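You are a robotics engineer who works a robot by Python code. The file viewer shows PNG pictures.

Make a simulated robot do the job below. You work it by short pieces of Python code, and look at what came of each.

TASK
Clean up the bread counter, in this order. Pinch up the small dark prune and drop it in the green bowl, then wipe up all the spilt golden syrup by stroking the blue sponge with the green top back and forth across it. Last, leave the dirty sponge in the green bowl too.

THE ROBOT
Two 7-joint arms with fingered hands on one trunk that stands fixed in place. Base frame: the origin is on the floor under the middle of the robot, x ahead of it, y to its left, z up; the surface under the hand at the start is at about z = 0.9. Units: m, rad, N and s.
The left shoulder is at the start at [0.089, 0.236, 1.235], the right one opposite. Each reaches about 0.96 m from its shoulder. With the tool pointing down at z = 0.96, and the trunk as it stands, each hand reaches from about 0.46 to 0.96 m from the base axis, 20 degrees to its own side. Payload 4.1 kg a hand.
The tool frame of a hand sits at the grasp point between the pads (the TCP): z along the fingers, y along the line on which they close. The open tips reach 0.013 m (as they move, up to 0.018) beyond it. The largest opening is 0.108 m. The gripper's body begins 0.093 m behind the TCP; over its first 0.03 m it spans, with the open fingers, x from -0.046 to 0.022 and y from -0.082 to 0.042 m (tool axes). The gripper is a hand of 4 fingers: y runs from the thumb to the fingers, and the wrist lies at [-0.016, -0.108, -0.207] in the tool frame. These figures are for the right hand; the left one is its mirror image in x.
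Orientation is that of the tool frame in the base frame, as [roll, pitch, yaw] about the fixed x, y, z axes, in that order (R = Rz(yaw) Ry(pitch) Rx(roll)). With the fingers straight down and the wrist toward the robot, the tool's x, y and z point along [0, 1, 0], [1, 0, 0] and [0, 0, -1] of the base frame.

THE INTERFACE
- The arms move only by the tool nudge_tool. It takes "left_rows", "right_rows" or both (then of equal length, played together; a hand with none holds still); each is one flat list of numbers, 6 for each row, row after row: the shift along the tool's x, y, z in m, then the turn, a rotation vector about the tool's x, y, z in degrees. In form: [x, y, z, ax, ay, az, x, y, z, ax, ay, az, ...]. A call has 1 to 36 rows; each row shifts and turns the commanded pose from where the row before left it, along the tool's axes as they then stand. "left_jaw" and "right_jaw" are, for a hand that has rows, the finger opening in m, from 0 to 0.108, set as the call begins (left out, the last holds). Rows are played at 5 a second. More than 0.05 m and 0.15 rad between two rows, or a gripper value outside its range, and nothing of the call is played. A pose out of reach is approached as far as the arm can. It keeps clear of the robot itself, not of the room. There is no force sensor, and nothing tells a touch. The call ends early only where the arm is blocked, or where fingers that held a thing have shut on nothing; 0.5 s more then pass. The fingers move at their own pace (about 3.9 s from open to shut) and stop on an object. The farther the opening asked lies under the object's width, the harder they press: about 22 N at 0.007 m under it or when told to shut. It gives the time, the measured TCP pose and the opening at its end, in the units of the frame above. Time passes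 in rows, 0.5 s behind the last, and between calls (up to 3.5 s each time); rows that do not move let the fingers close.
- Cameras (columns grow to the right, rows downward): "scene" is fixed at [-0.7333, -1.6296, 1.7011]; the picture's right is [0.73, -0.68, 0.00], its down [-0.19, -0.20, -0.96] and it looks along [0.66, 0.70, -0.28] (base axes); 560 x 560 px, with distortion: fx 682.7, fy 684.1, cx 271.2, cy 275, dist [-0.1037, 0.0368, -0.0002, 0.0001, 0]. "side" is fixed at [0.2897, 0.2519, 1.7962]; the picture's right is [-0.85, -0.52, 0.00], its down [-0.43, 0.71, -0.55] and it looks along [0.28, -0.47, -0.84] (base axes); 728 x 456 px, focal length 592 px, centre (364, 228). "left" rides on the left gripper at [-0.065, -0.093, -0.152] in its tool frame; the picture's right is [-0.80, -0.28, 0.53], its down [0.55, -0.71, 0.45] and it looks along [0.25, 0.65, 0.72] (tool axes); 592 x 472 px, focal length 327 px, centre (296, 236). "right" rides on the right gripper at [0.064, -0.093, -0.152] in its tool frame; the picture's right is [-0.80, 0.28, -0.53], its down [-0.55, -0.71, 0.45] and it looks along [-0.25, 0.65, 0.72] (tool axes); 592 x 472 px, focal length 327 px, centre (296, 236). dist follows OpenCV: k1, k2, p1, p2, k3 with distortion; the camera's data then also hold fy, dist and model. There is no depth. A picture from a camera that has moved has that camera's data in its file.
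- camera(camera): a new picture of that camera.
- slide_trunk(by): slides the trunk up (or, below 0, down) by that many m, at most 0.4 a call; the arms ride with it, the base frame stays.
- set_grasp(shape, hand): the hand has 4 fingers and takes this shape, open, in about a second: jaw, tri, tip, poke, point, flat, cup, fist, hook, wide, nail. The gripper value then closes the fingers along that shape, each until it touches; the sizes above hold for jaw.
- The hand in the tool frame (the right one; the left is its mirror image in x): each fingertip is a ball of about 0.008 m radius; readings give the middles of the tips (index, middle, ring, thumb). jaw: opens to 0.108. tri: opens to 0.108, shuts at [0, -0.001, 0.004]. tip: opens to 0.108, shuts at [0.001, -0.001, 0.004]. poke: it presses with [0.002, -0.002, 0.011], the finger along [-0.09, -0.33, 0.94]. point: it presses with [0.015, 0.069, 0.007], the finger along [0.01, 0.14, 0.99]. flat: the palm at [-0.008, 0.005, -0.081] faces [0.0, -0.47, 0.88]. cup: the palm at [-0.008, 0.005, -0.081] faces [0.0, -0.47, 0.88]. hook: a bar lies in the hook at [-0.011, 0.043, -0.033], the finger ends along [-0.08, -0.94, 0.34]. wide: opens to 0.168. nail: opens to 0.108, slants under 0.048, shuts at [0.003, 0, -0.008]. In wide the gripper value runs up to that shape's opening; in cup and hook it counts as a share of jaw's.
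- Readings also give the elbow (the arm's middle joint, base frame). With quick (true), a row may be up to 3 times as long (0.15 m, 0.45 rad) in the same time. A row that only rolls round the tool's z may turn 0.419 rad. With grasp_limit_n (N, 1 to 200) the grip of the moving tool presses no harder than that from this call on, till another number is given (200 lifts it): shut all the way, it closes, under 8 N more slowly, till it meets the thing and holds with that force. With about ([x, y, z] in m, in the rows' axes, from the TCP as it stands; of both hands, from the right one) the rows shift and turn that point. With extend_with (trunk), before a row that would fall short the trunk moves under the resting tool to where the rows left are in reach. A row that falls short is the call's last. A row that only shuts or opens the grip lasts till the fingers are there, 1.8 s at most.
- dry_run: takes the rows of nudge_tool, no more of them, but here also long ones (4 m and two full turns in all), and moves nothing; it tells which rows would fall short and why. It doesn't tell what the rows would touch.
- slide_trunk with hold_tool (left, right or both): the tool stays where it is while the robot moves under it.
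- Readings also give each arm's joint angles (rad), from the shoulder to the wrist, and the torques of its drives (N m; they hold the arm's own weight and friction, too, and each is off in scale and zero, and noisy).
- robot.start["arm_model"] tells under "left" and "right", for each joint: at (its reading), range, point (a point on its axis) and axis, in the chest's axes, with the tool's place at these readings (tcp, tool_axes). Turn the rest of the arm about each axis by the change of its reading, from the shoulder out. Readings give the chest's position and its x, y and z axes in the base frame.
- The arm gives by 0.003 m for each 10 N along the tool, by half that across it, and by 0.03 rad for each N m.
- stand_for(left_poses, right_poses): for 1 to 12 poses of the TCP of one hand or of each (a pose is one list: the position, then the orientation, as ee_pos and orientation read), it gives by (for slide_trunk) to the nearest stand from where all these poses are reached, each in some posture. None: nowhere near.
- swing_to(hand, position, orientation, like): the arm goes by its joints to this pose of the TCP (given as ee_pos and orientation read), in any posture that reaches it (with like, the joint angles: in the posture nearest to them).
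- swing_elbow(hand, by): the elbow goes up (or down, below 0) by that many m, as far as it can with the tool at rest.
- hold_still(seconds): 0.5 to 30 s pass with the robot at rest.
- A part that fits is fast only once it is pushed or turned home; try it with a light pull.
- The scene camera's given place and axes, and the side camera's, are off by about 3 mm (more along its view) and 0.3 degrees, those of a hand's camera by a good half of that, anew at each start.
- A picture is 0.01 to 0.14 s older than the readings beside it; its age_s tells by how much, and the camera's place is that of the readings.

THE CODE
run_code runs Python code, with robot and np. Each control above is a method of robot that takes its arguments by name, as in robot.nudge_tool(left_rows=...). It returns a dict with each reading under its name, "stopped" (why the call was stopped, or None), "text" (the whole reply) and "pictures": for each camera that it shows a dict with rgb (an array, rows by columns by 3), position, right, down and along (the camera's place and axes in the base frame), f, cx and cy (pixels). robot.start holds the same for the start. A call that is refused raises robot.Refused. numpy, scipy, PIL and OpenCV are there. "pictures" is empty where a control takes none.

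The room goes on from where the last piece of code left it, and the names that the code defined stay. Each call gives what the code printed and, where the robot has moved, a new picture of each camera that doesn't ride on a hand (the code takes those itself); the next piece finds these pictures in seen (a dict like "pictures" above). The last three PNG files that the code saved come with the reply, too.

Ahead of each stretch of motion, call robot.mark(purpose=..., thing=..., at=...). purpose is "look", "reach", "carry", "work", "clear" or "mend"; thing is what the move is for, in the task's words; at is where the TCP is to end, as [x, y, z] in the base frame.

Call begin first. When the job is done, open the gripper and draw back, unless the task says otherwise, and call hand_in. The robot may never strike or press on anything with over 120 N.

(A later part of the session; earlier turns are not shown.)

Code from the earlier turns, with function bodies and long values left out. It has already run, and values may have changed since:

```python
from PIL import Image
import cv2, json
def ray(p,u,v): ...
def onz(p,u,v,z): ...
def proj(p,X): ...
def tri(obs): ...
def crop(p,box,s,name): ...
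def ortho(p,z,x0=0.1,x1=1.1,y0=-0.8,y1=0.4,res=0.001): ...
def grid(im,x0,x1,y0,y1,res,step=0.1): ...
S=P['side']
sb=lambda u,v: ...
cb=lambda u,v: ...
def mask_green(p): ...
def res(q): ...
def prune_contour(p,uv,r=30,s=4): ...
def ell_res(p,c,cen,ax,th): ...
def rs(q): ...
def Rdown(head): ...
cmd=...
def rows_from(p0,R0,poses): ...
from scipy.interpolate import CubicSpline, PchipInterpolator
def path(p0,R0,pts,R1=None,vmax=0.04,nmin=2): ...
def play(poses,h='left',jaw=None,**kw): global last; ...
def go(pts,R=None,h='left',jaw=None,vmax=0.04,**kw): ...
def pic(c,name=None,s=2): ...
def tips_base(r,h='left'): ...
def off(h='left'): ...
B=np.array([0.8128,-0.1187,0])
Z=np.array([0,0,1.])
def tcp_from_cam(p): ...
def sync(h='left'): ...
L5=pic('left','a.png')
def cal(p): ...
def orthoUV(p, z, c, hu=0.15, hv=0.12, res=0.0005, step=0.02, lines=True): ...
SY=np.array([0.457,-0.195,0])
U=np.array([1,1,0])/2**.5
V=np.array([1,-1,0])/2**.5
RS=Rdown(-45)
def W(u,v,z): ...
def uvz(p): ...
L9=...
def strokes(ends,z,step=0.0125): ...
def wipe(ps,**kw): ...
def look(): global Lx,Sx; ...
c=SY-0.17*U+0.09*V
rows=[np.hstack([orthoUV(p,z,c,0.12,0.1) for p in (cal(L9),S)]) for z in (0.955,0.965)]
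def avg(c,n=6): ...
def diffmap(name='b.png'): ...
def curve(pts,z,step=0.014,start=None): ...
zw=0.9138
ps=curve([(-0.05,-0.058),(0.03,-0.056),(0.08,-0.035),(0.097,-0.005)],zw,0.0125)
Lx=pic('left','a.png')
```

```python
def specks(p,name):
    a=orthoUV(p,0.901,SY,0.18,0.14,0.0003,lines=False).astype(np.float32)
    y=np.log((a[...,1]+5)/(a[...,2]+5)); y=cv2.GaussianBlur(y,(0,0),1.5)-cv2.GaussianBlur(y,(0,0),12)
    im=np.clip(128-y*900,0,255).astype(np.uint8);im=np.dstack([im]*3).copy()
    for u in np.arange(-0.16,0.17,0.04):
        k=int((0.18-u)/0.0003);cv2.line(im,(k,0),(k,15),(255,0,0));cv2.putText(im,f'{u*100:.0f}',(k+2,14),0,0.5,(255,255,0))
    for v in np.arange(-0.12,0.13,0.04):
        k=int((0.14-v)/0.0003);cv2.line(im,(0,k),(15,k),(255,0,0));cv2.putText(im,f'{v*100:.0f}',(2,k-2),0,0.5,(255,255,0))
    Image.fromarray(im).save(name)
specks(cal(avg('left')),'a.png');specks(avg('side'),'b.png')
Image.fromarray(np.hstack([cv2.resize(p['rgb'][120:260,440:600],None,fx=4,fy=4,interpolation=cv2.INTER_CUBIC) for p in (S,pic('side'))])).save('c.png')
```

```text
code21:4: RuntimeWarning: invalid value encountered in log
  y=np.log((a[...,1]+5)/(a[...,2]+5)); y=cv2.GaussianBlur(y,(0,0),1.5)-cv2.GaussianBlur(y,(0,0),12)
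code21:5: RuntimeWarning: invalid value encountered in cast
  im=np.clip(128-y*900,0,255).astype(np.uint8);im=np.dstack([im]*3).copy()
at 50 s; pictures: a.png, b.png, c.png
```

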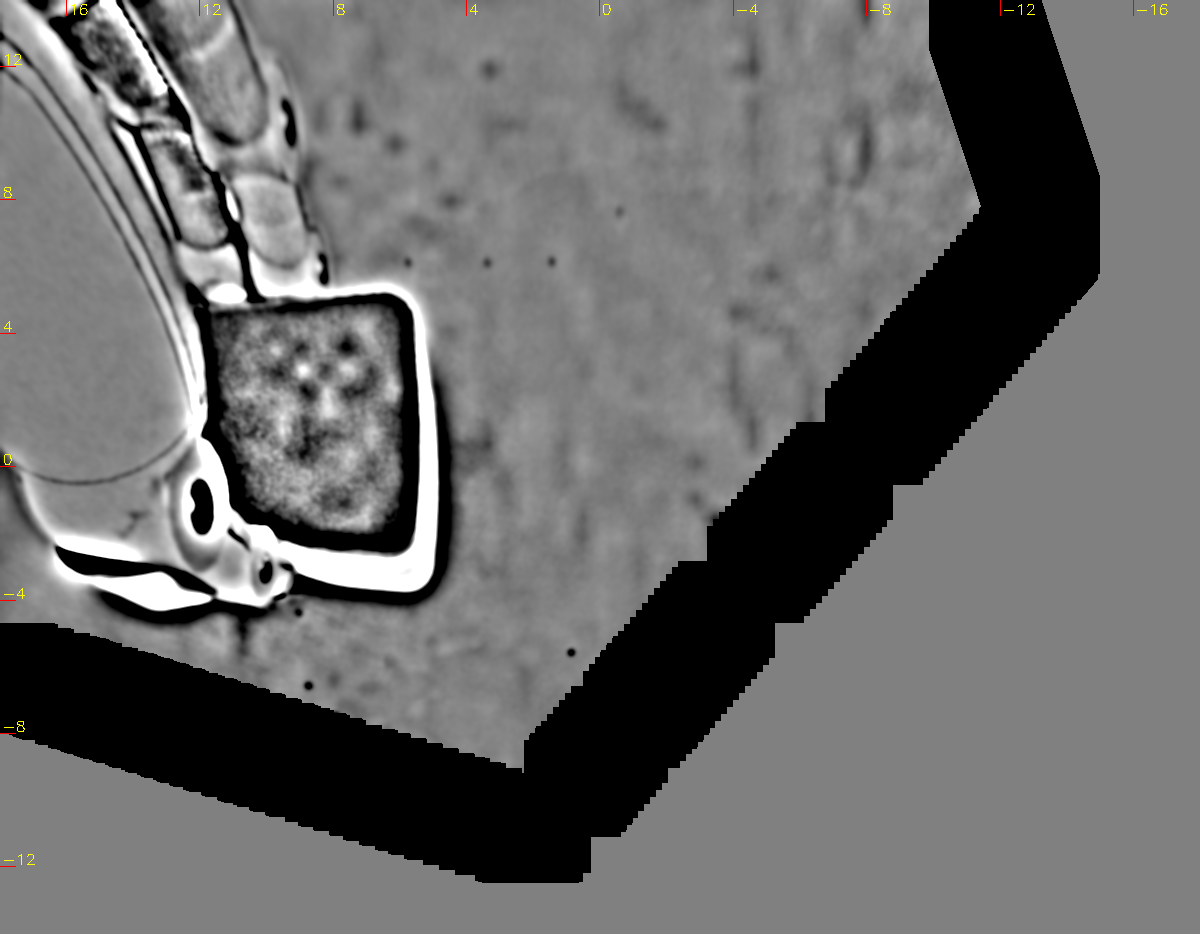

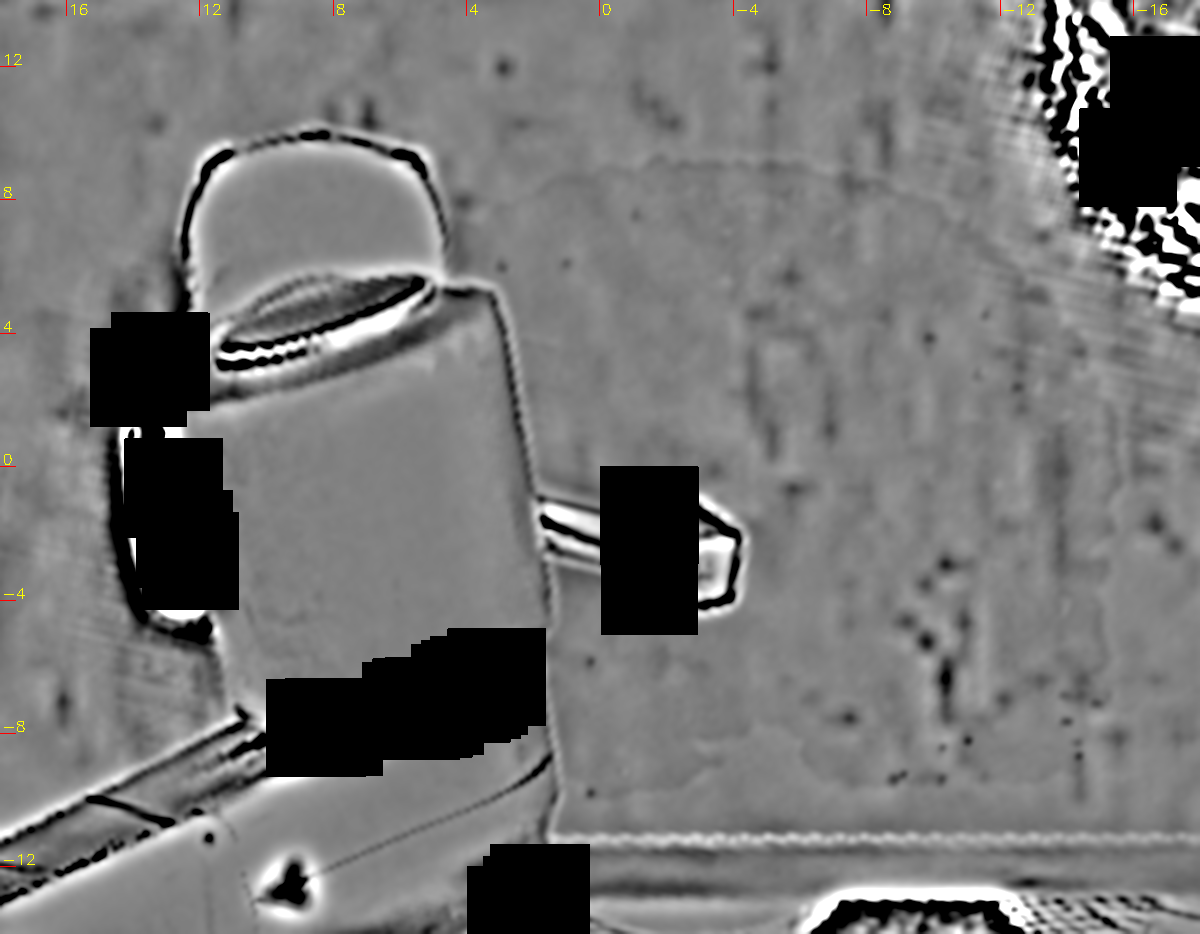

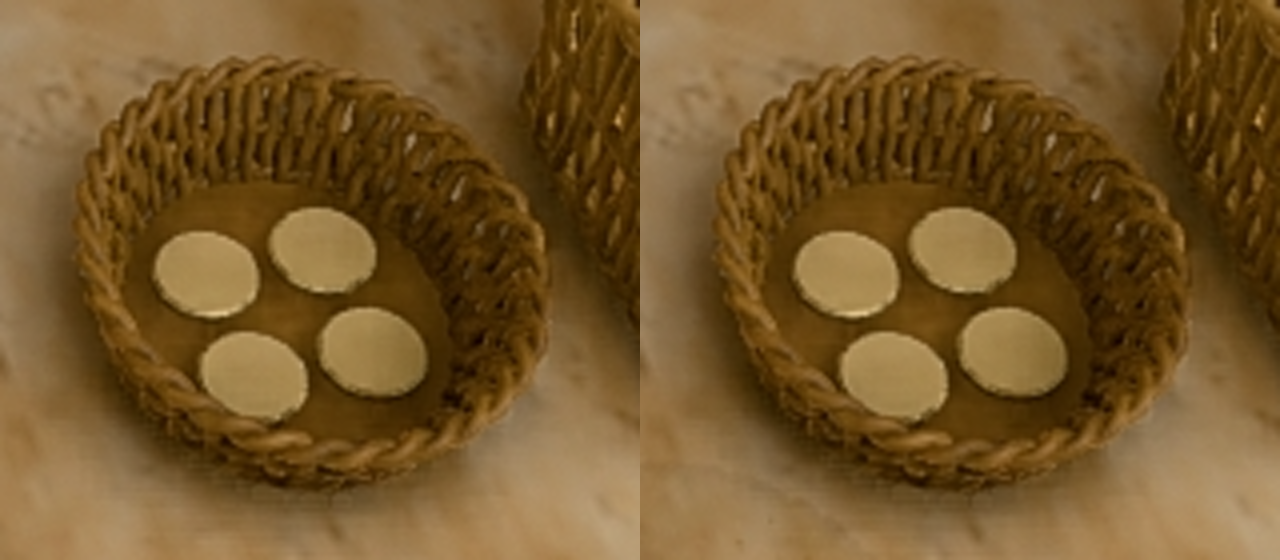

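```python
ps=curve([(0.092,0.04),(0.05,0.056),(-0.03,0.058),(-0.068,0.04),(-0.086,0.02),(-0.108,-0.02),(-0.113,-0.069)],zw,0.015)
print(len(ps));wipe(ps);d=diffmap('c.png');La=avg('left');Sa=avg('side')
ps=curve([(-0.03,-0.07),(0.05,-0.068),(0.088,-0.05),(0.10,-0.012)],zw,0.015)
wipe(ps);Lx=pic('left','a.png');d=diffmap()
```

```text
24
stopped None t 55.4 cmd [ 0.3248 -0.2296  0.9138] pos [0.3257, -0.232, 0.917] [3.141, -0.003, 0.784] w 0.0433
  tips [[-0.0098, 0.0308, 0.0051], [0.0098, 0.0298, 0.0044], [0.0279, 0.0268, 0.0012], [0.0028, -0.0309, 0.0037]] 
  q [1.346, 0.058, -1.625, 2.171, 0.518, -1.539, 1.655] tau [12.92, 1.77, 10.8, 4.15, -0.86, 0.04, -0.2] elbow [0.4451, 0.141, 1.1239] chest [0.0047, -0.0031, 1.2233]
[-0.114  -0.0667  0.917 ] [0.9119 0.9126 0.9159 0.9133]
stopped None t 59.9 cmd [ 0.5157 -0.1193  0.9138] pos [0.5163, -0.1195, 0.9154] [-3.139, -0.002, 0.784] w 0.0434
  tips [[-0.0098, 0.0308, 0.0051], [0.0098, 0.0298, 0.0044], [0.0279, 0.0268, 0.0012], [0.0028, -0.0309, 0.0037]] 
  q [1.342, 0.511, -1.578, 2.07, 0.623, -1.094, 1.304] tau [16.13, 4.53, 11.77, 2.48, -1.12, 0.45, -0.1] elbow [0.4639, 0.3074, 1.1693] chest [0.0035, -0.0007, 1.2238]
[ 0.1003 -0.0115  0.9154] [0.9102 0.9109 0.9142 0.9118]
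at 60 s; pictures: scene, side, c.png, a.png, b.png
```

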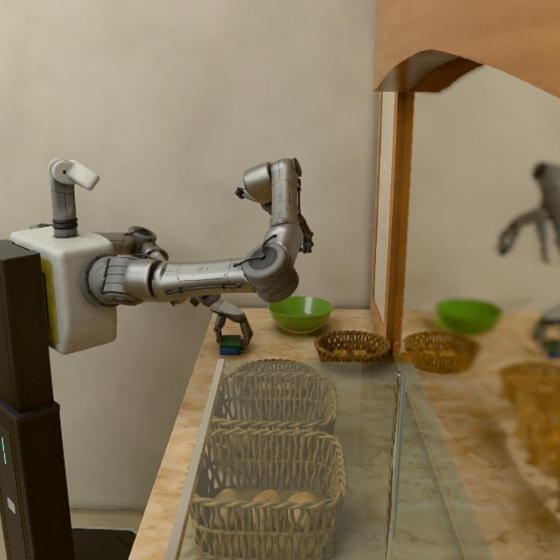

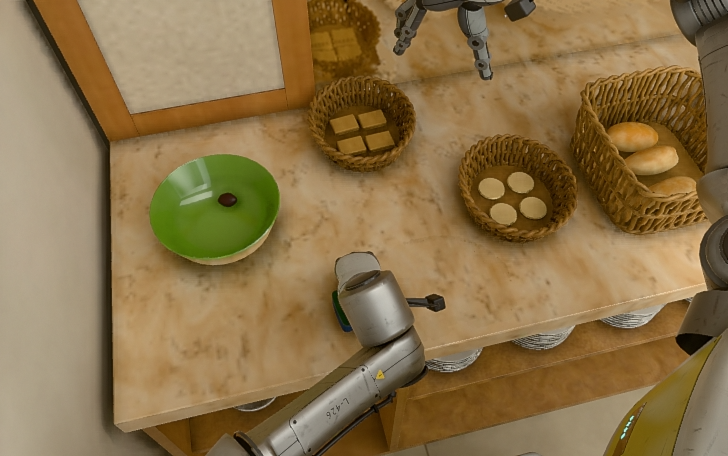

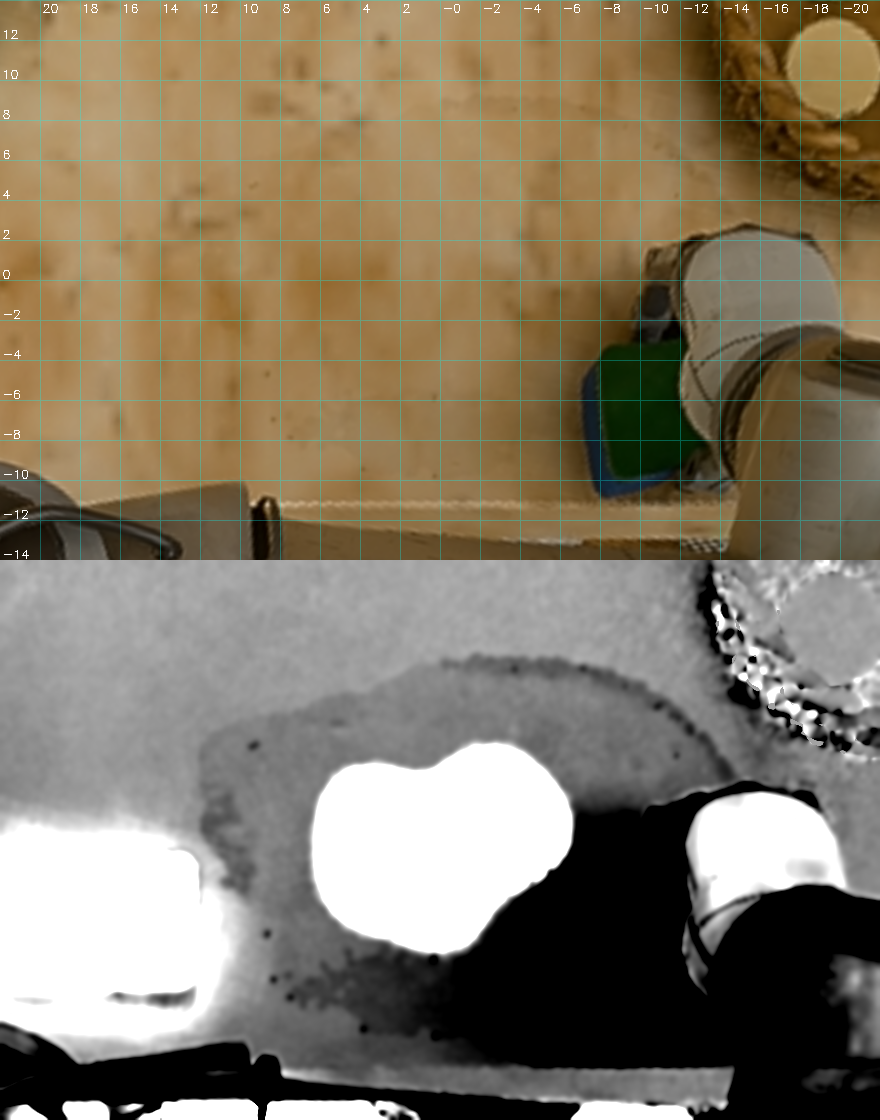

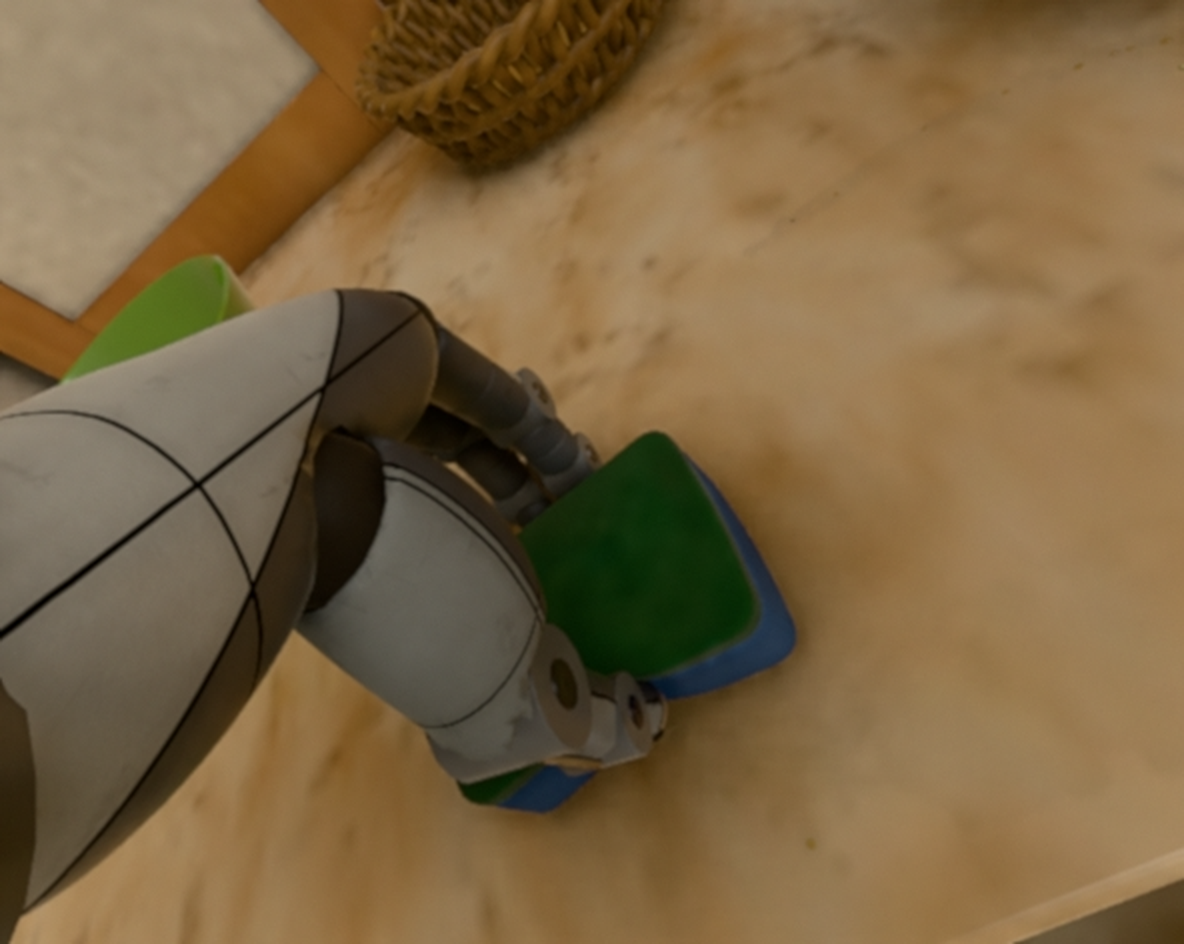

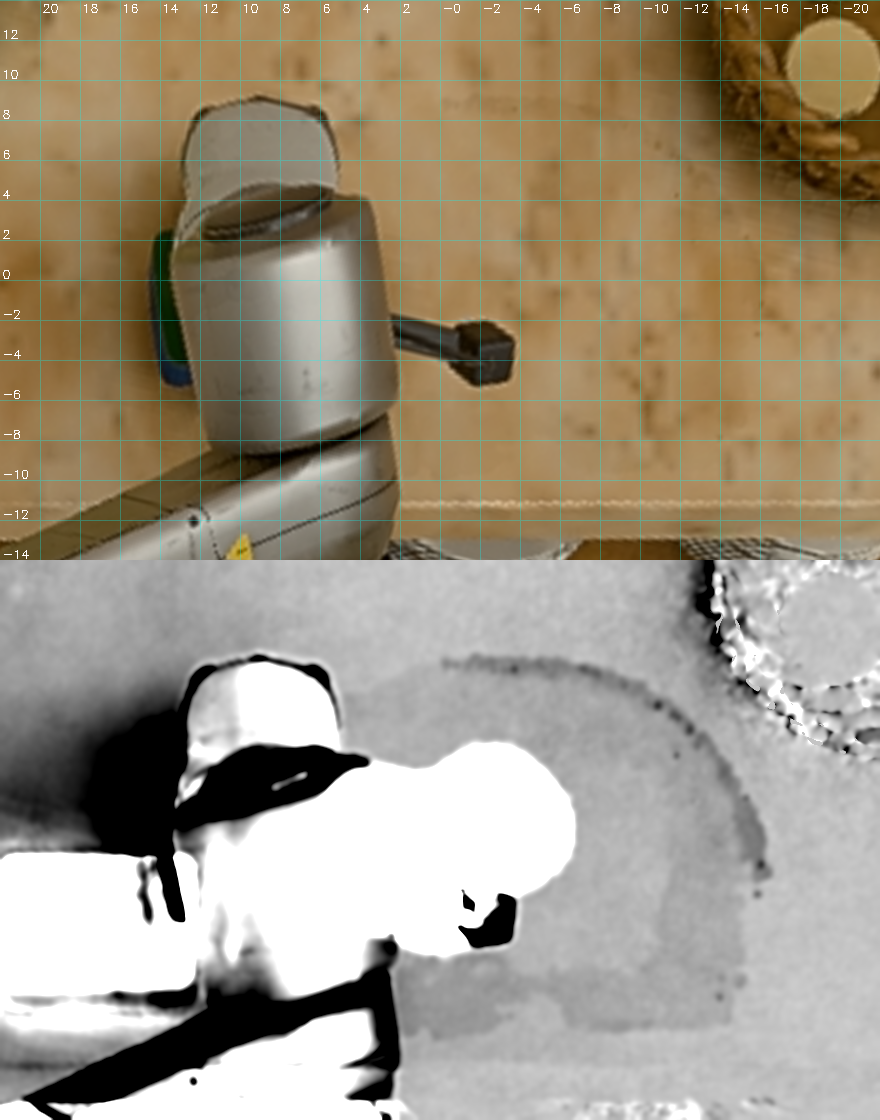

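```python
d0=d
def stat(d):
    def m(u0,u1,v0,v1): return float(np.mean(d[int((0.14-v1)/0.0005):int((0.14-v0)/0.0005),int((0.22-u1)/0.0005):int((0.22-u0)/0.0005)]))
    return dict(arc=round(m(-0.06,-0.02,0.085,0.089)-m(-0.06,-0.02,0.097,0.105),3),far=round(m(-0.06,-0.02,0.068,0.078)-m(-0.06,-0.02,0.097,0.105),3),near=round(m(-0.13,-0.08,-0.09,-0.07)-m(-0.18,-0.16,-0.09,-0.07),3),inner=round(m(-0.105,-0.085,-0.05,-0.02)-m(-0.19,-0.17,-0.05,-0.02),3))
print(stat(d0))
last=robot.hold_still(seconds=8)
d=diffmap();print(stat(d))
```

```text
{'arc': -0.106, 'far': -0.029, 'near': -0.046, 'inner': -0.021}
{'arc': -0.077, 'far': -0.01, 'near': -0.026, 'inner': -0.015}
at 68 s; pictures: scene, side, b.png
```

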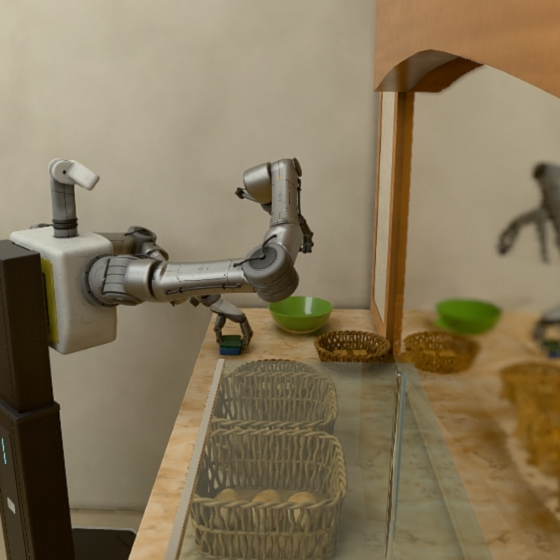

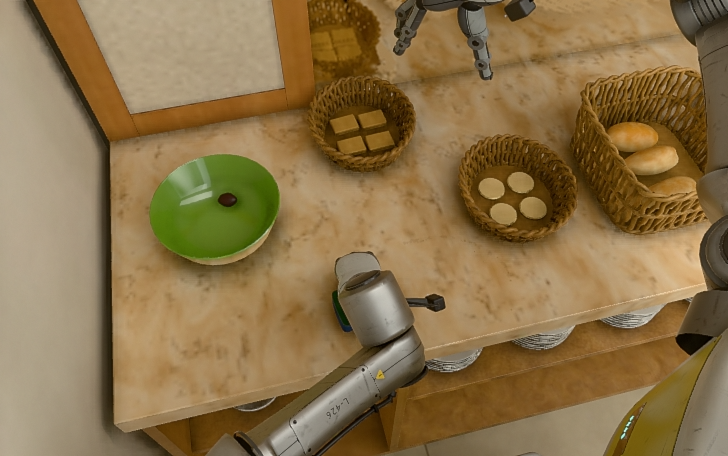

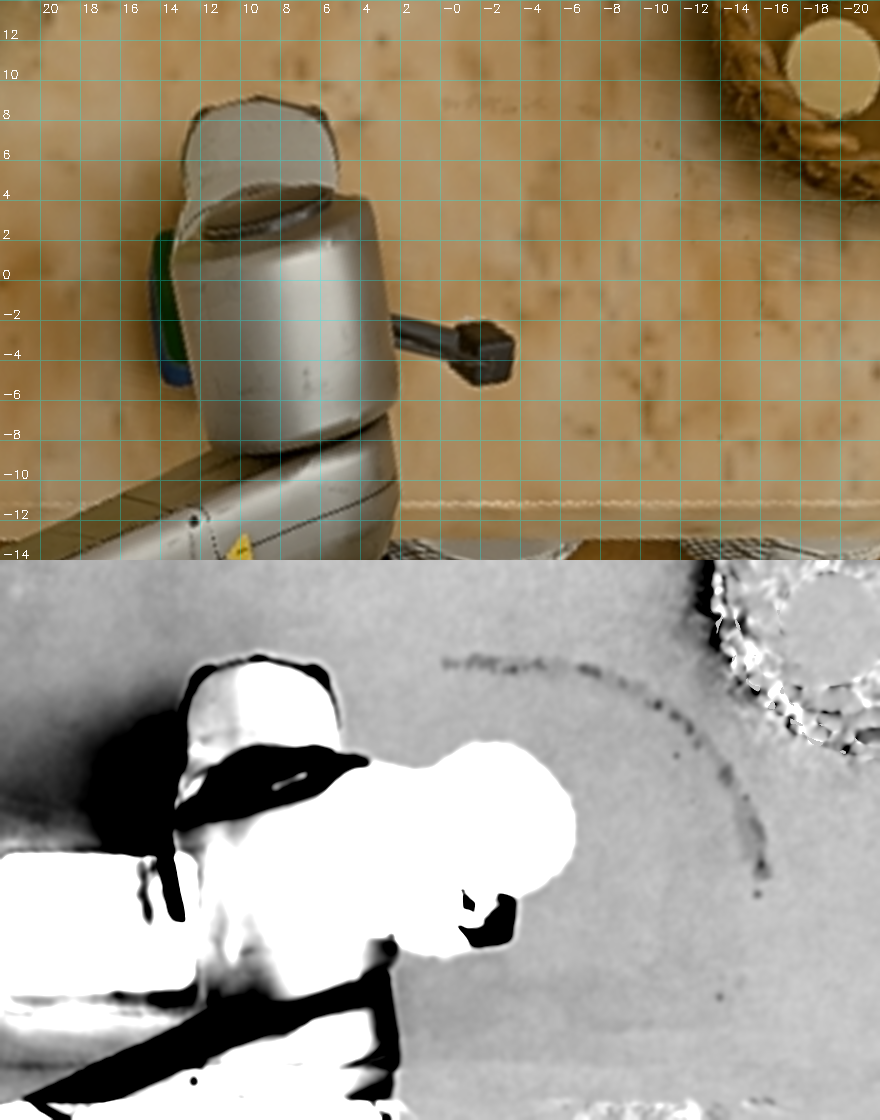

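```python
BK=SY-0.222*U+0.123*V
p0=cmd['left'][0]
key=np.array([[p0[0],p0[1],-45],[0.545,-0.165,-38],[0.54,-0.235,-18],[0.495,-0.28,-4],[0.44,-0.286,0],[0.385,-0.286,0],[0.335,-0.279,-10]])
s=np.r_[0,np.cumsum(np.linalg.norm(np.diff(key[:,:2],axis=0),axis=1))];sp=PchipInterpolator(s,key)
w=np.r_[0.01,0.018,[0.02]*5,0.016,[0.0115]*16,0.006];t=np.cumsum(w)/w.sum()*s[-1]
ps=[(np.array([*sp(x)[:2],zw]),Rdown(sp(x)[2])) for x in t]
for p,R in ps[10:]:
    e=p+R.apply([[-0.043,y,0] for y in np.linspace(-0.03,0.03,7)]);k=p+R.apply([[-0.022,0.055,0],[-0.022,0.03,0],[-0.015,-0.05,0]])
    print(np.round(p,3),np.linalg.norm((e-BK)[:,:2],axis=1).min().round(3),np.linalg.norm((k-BK)[:,:2],axis=1).min().round(3))
print(robot.dry_run(left_rows=rows_from(*cmd['left'],ps))['text'])
```

```text
[ 0.496 -0.28   0.914] 0.141 0.159
[ 0.486 -0.282  0.914] 0.134 0.152
[ 0.474 -0.284  0.914] 0.126 0.146
[ 0.462 -0.285  0.914] 0.12 0.142
[ 0.449 -0.286  0.914] 0.115 0.139
[ 0.437 -0.286  0.914] 0.112 0.138
[ 0.425 -0.286  0.914] 0.11 0.138
[ 0.413 -0.286  0.914] 0.11 0.14
[ 0.401 -0.286  0.914] 0.11 0.138
[ 0.389 -0.286  0.914] 0.11 0.135
[ 0.377 -0.286  0.914] 0.11 0.132
[ 0.365 -0.285  0.914] 0.111 0.132
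[ 0.353 -0.283  0.914] 0.111 0.131
[ 0.341 -0.28   0.914] 0.114 0.129
[ 0.335 -0.279  0.914] 0.116 0.129
every row is in reach
left fingertips at the last pose, as now bent (base frame): [[0.365, -0.294, 0.911], [0.367, -0.276, 0.911], [0.367, -0.258, 0.915], [0.306, -0.272, 0.913]]
at 68 s; pictures: scene, side
```

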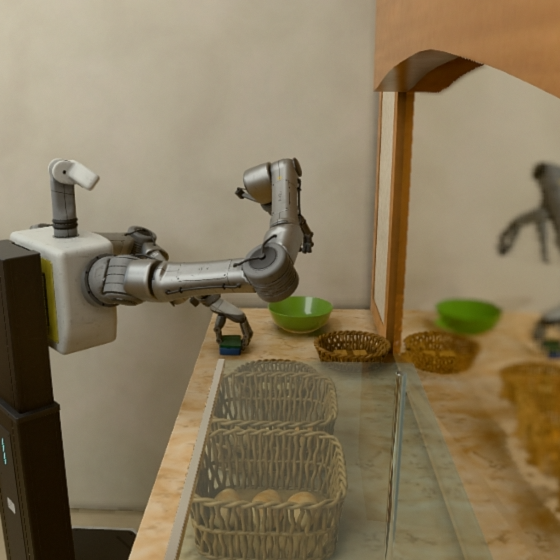

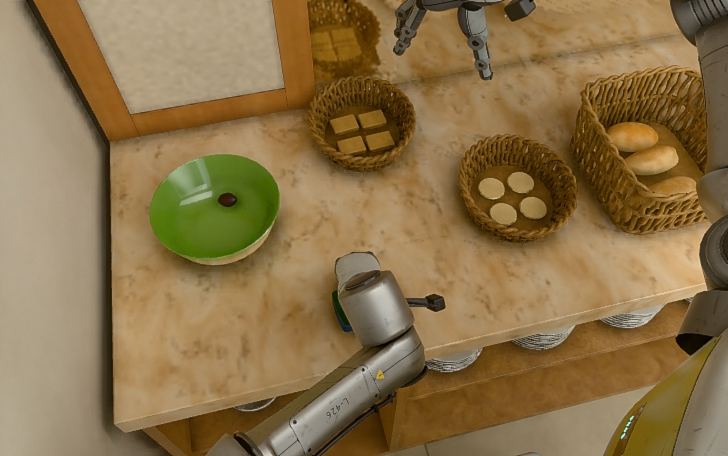

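```python
wipe(ps);Lx=pic('left','a.png');d=diffmap()
```

```text
stopped None t 73.7 cmd [ 0.335  -0.279   0.9138] pos [0.3376, -0.2811, 0.9159] [-3.141, -0.004, 1.397] w 0.0433
  tips [[-0.0098, 0.0308, 0.0051], [0.0098, 0.0298, 0.0044], [0.0279, 0.0268, 0.0012], [0.0028, -0.0309, 0.0037]] 
  q [1.585, -0.178, -1.616, 1.909, 0.843, -1.738, 2.272] tau [12.44, 4.0, 11.16, 2.25, -1.02, -0.36, -0.17] elbow [0.4179, 0.0379, 1.1824] chest [0.004, -0.0035, 1.2221]
[-0.1403 -0.0235  0.9159] [0.9107 0.9115 0.9148 0.9122]
at 74 s; pictures: scene, side, a.png, b.png
```

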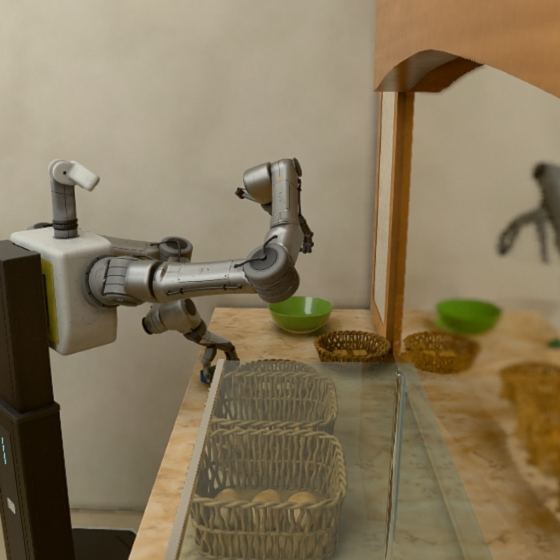

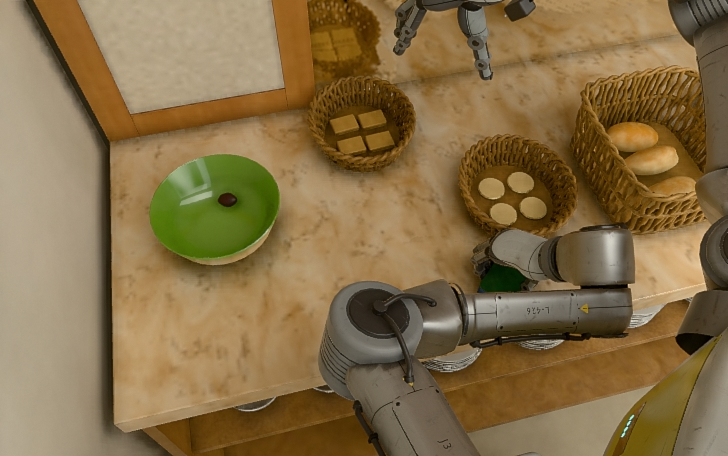

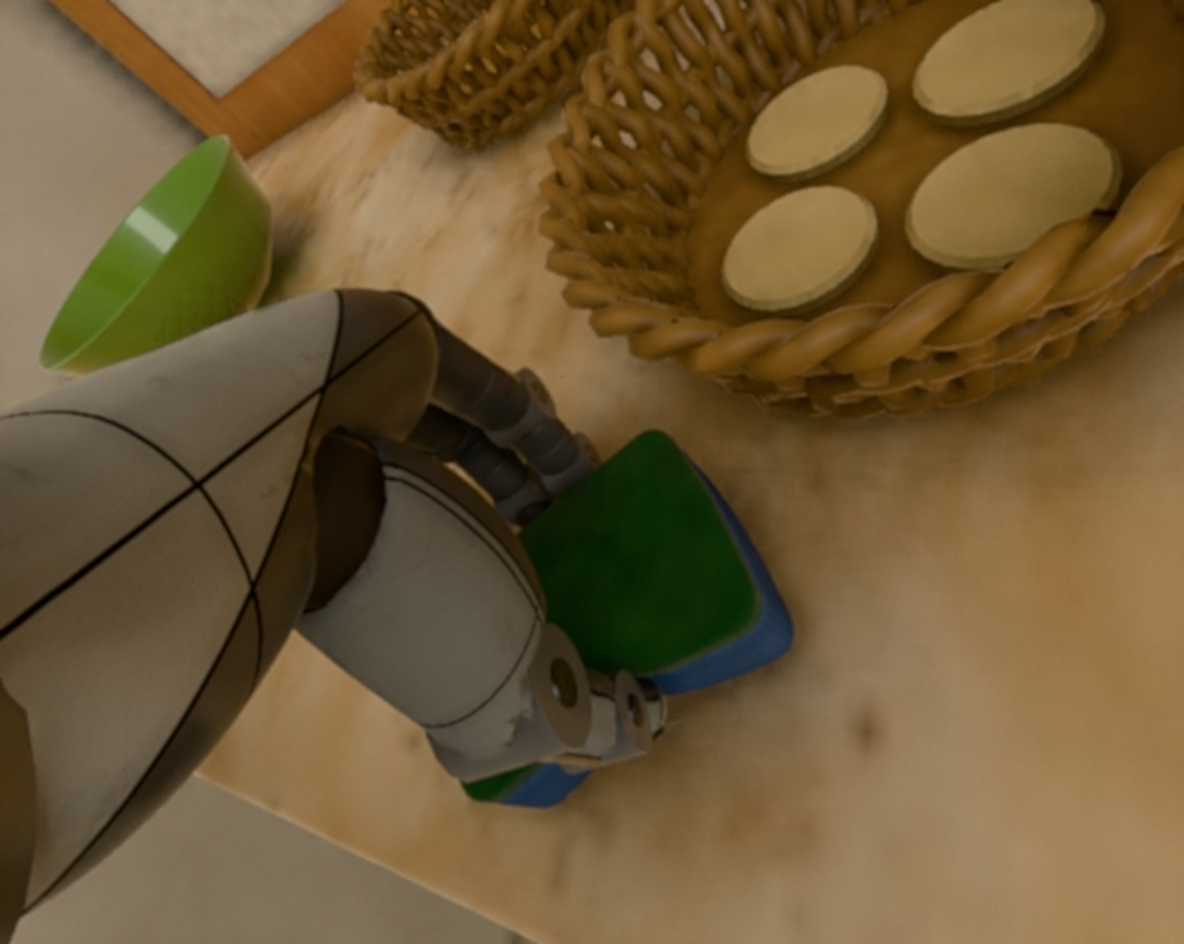

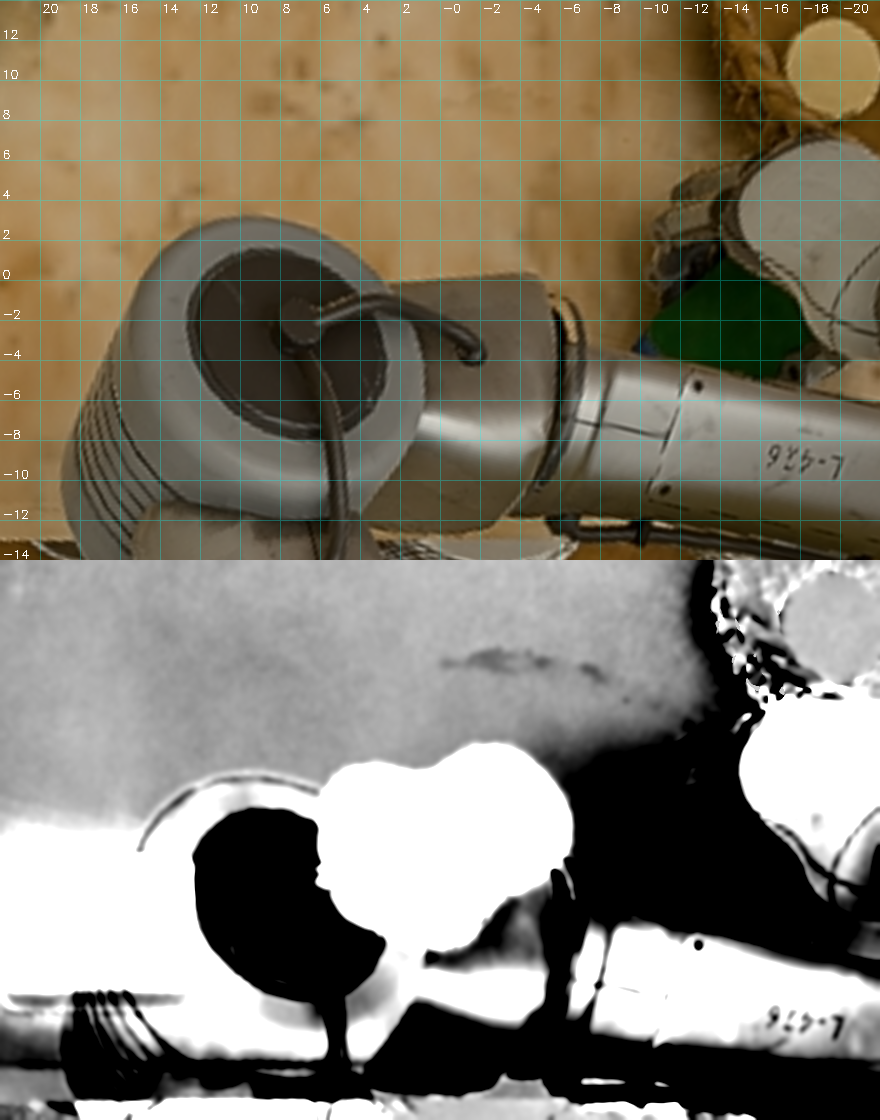

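```python
Rr=pic('right');print('prune',tri([(pic('side'),227.3,199.5),(Rr,164.3,164),(cal(L5),339,272)]))
p0=cmd['left'][0]
key=np.array([[p0[0],p0[1],-10],[*W(-0.07,-0.014,0)[:2],-32],[*W(0.005,-0.02,0)[:2],-44],[*W(0.075,-0.055,0)[:2],-45]])
s=np.r_[0,np.cumsum(np.linalg.norm(np.diff(key[:,:2],axis=0),axis=1))];sp=PchipInterpolator(s,key)
w=np.r_[0.5,[1]*13,0.5];t=np.cumsum(w)/w.sum()*s[-1]
ps=[(np.array([*sp(x)[:2],zw]),Rdown(sp(x)[2])) for x in t]
wipe(ps)
p0=cmd['left'][0];over=B-0.016*V-0.005*U+1.02*Z
ps=path(*cmd['left'],[p0+[0.006,0,0.04],p0+[0.10,0,0.105],over+[-0.06,0,0.012],over],RS,0.04)
t=robot.dry_run(left_rows=rows_from(*cmd['left'],ps+[(over-0.085*Z,RS)]))['text'];print(t)
if 'every row' in t:
    robot.mark(purpose='carry',thing='dirty sponge',at=[float(x) for x in over])
    r=play(ps)
Lx=pic('left','a.png');d=diffmap()
```

```text
prune (array([ 0.8349, -0.163 ,  0.9192]), [array([-0.3, -0.4]), array([ 0.1, -0. ]), array([1.2, 0.9])])
stopped None t 77.4 cmd [ 0.4676 -0.1066  0.9138] pos [0.4678, -0.1061, 0.9157] [-3.139, -0.004, 0.788] w 0.0433
  tips [[-0.0098, 0.0308, 0.0051], [0.0098, 0.0298, 0.0044], [0.0279, 0.0268, 0.0012], [0.0028, -0.0309, 0.0037]] 
  q [1.557, 0.529, -1.843, 2.211, 0.508, -1.018, 1.648] tau [15.97, 5.46, 9.67, 2.07, -0.71, -0.26, -0.16] elbow [0.4723, 0.2913, 1.2454] chest [0.0046, -0.002, 1.2231]
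[ 0.0755 -0.0552  0.9157] [0.9105 0.9113 0.9145 0.9121]
every row is in reach
left fingertips at the last pose, as now bent (base frame): [[0.814, -0.139, 0.933], [0.827, -0.125, 0.933], [0.837, -0.111, 0.937], [0.779, -0.087, 0.935]]
stopped None t 81.6 cmd [ 0.798  -0.1109  1.02  ] pos [0.7977, -0.1122, 1.0229] [-3.138, -0.004, 0.788] w 0.0432
  tips [[-0.0098, 0.0308, 0.0051], [0.0098, 0.0298, 0.0044], [0.0279, 0.0268, 0.0012], [0.0028, -0.0309, 0.0037]] 
  q [1.73, 0.333, -1.679, 1.054, 1.719, -0.682, 0.321] tau [22.28, 8.31, 10.12, -5.05, -0.71, 1.18, -0.12] elbow [0.4697, 0.1987, 1.2962] chest [0.0057, -0.0026, 1.223]
at 82 s; pictures: scene, side, a.png, b.png
```

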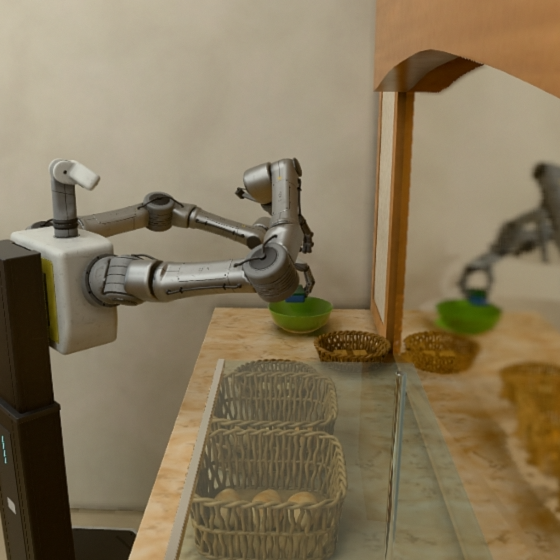

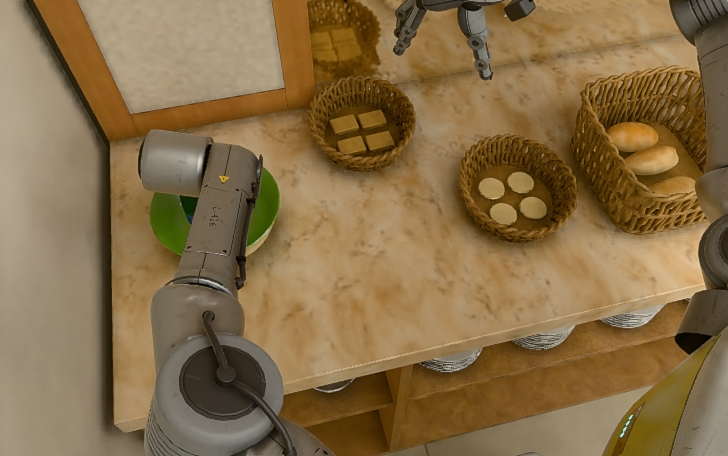

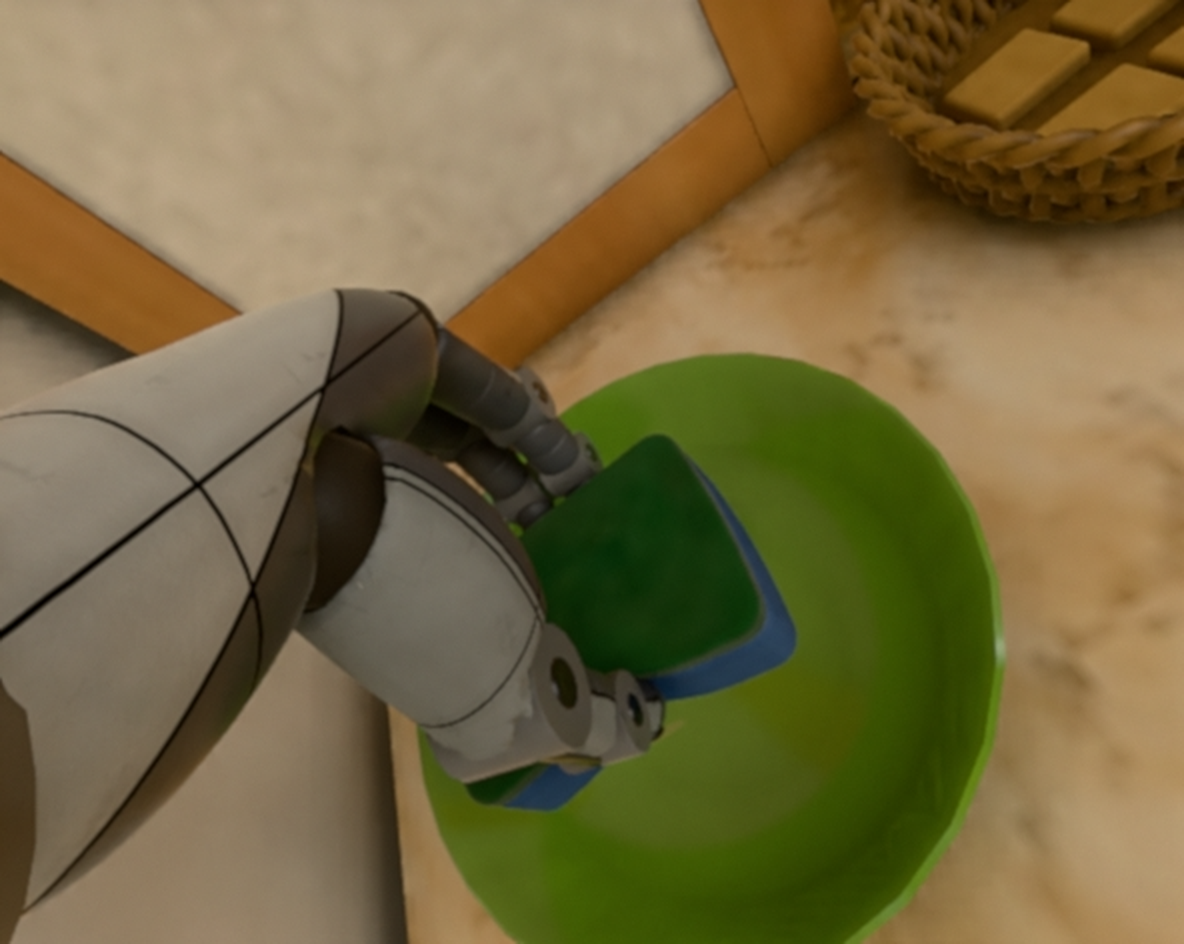

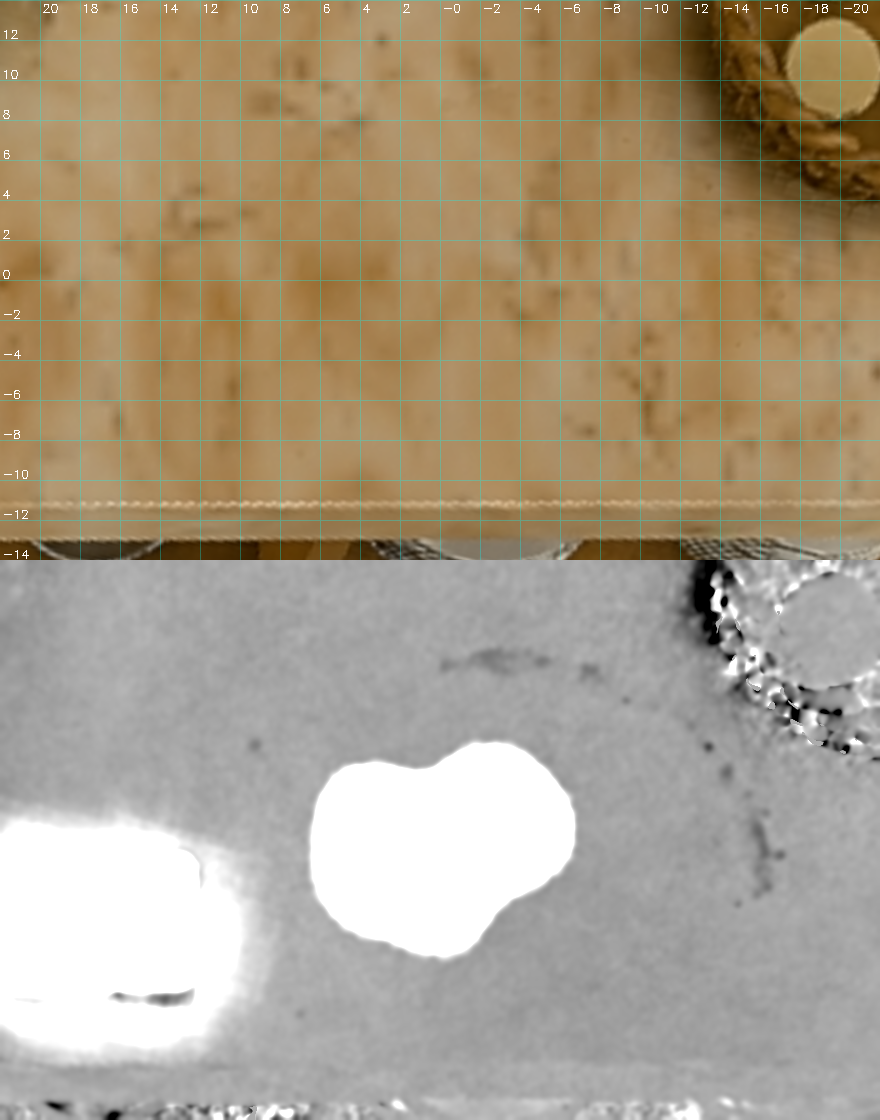

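```python
sync()
tg=B-0.016*V-0.005*U+0.9325*Z
robot.mark(purpose='carry',thing='dirty sponge',at=[float(x) for x in tg])
r=go([tg],vmax=0.025);print([l for l in r['text'].split('\n') if 'reach' in l])
if r['left_ee_pos'][2]<0.95 and not r['stopped']:
    end=np.array([0.66,0.10,1.12])
    robot.mark(purpose='clear',thing='dirty sponge',at=[float(x) for x in end])
    p,R=cmd['left']
    r=play([(p,R)]*4+[(p+0.003*Z,R)],jaw=0.076)
    pic('left','a.png')
```

```text
stopped None t 83.3 cmd [ 0.798  -0.1109  0.9325] pos [0.7993, -0.1119, 0.9346] [-3.141, -0.002, 0.787] w 0.0432
  tips [[-0.0098, 0.0308, 0.0051], [0.0098, 0.0298, 0.0044], [0.0279, 0.0268, 0.0012], [0.0028, -0.0309, 0.0037]] 
  q [1.611, 0.262, -1.731, 0.984, 1.649, -0.574, 0.328] tau [22.45, 8.0, 8.91, -3.54, -0.78, 1.28, -0.11] elbow [0.472, 0.1869, 1.2419] chest [0.0058, -0.0025, 1.2235]
[]
stopped None t 85.3 cmd [ 0.798  -0.1109  0.9355] pos [0.7986, -0.1118, 0.9359] [3.141, -0.003, 0.787] w 0.0756
  tips [[-0.0091, 0.0457, 0.0043], [0.01, 0.0458, 0.0033], [0.0269, 0.0467, -0.0002], [0.005, -0.0463, 0.0027]] 
  q [1.614, 0.271, -1.733, 0.997, 1.644, -0.574, 0.335] tau [22.53, 8.16, 9.12, -3.77, -0.72, 1.09, -0.19] elbow [0.4723, 0.1873, 1.2441] chest [0.0056, -0.0025, 1.2235]
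at 85 s; pictures: scene, side, a.png
```

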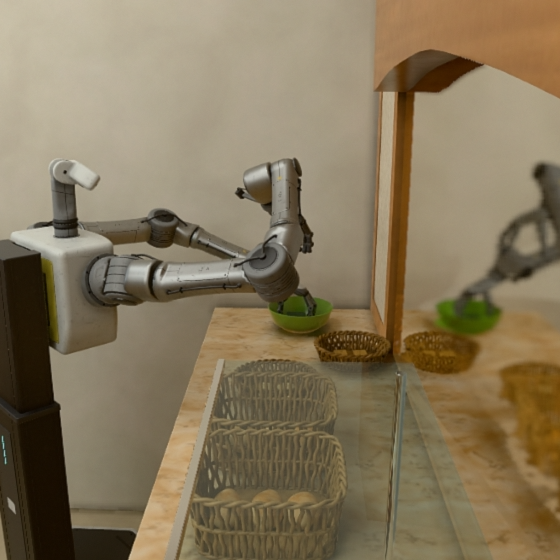

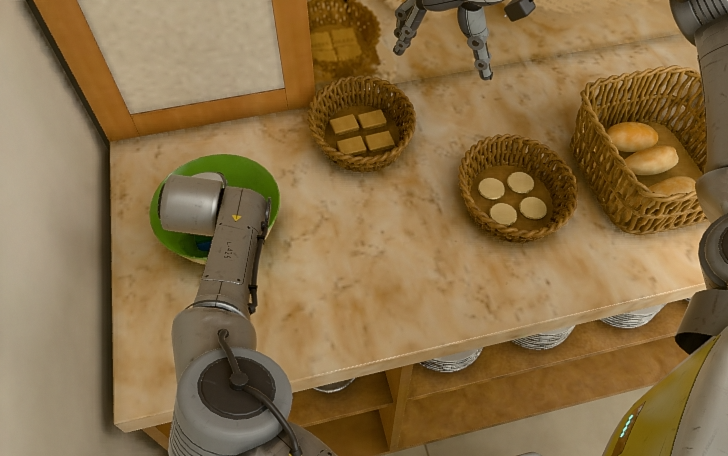

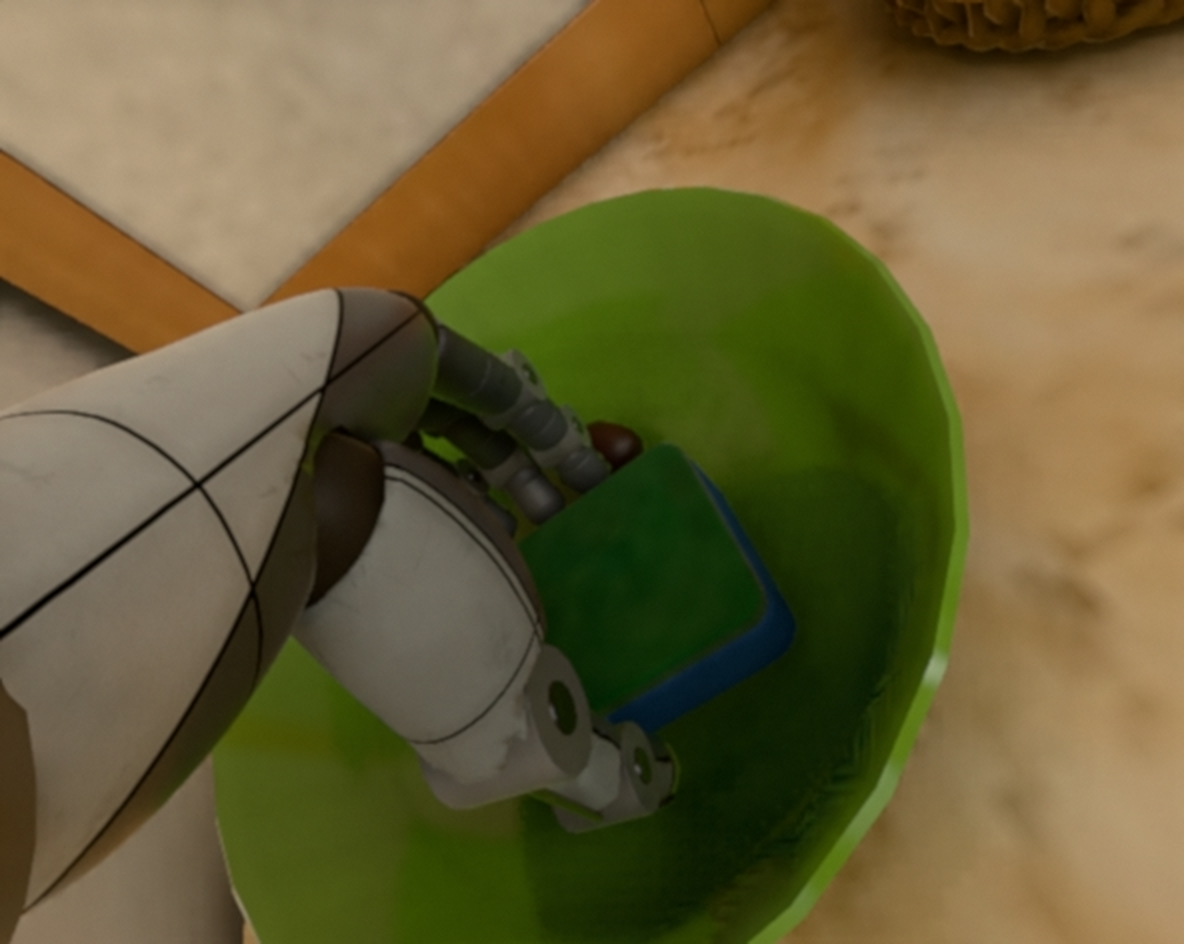

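```python
p,R=cmd['left'];end=np.array([0.67,0.06,1.11])
robot.mark(purpose='clear',thing='dirty sponge',at=[float(x) for x in end])
r=go([p+0.05*Z,p+[-0.012,0.012,0.105],end],Rdown(-35),vmax=0.045)
Lx=pic('left','a.png');d=diffmap()
Image.fromarray(np.vstack([S['rgb'],pic('side')['rgb']])).resize((1092,1368),Image.LANCZOS).save('c.png')
```

```text
stopped None t 88.5 cmd [0.67 0.06 1.11] pos [0.6695, 0.0595, 1.1077] [-3.139, 0.002, 0.957] w 0.0756
  tips [[-0.0091, 0.0457, 0.0043], [0.01, 0.0458, 0.0033], [0.0269, 0.0467, -0.0002], [0.005, -0.0463, 0.0027]] 
  q [1.951, 0.963, -1.88, 1.96, 1.344, -0.641, 0.976] tau [17.19, 4.38, 11.42, -5.44, -0.78, 0.84, -0.19] elbow [0.3899, 0.4029, 1.4191] chest [0.0039, -0.0016, 1.2226]
at 89 s; pictures: scene, side, a.png, b.png, c.png
```

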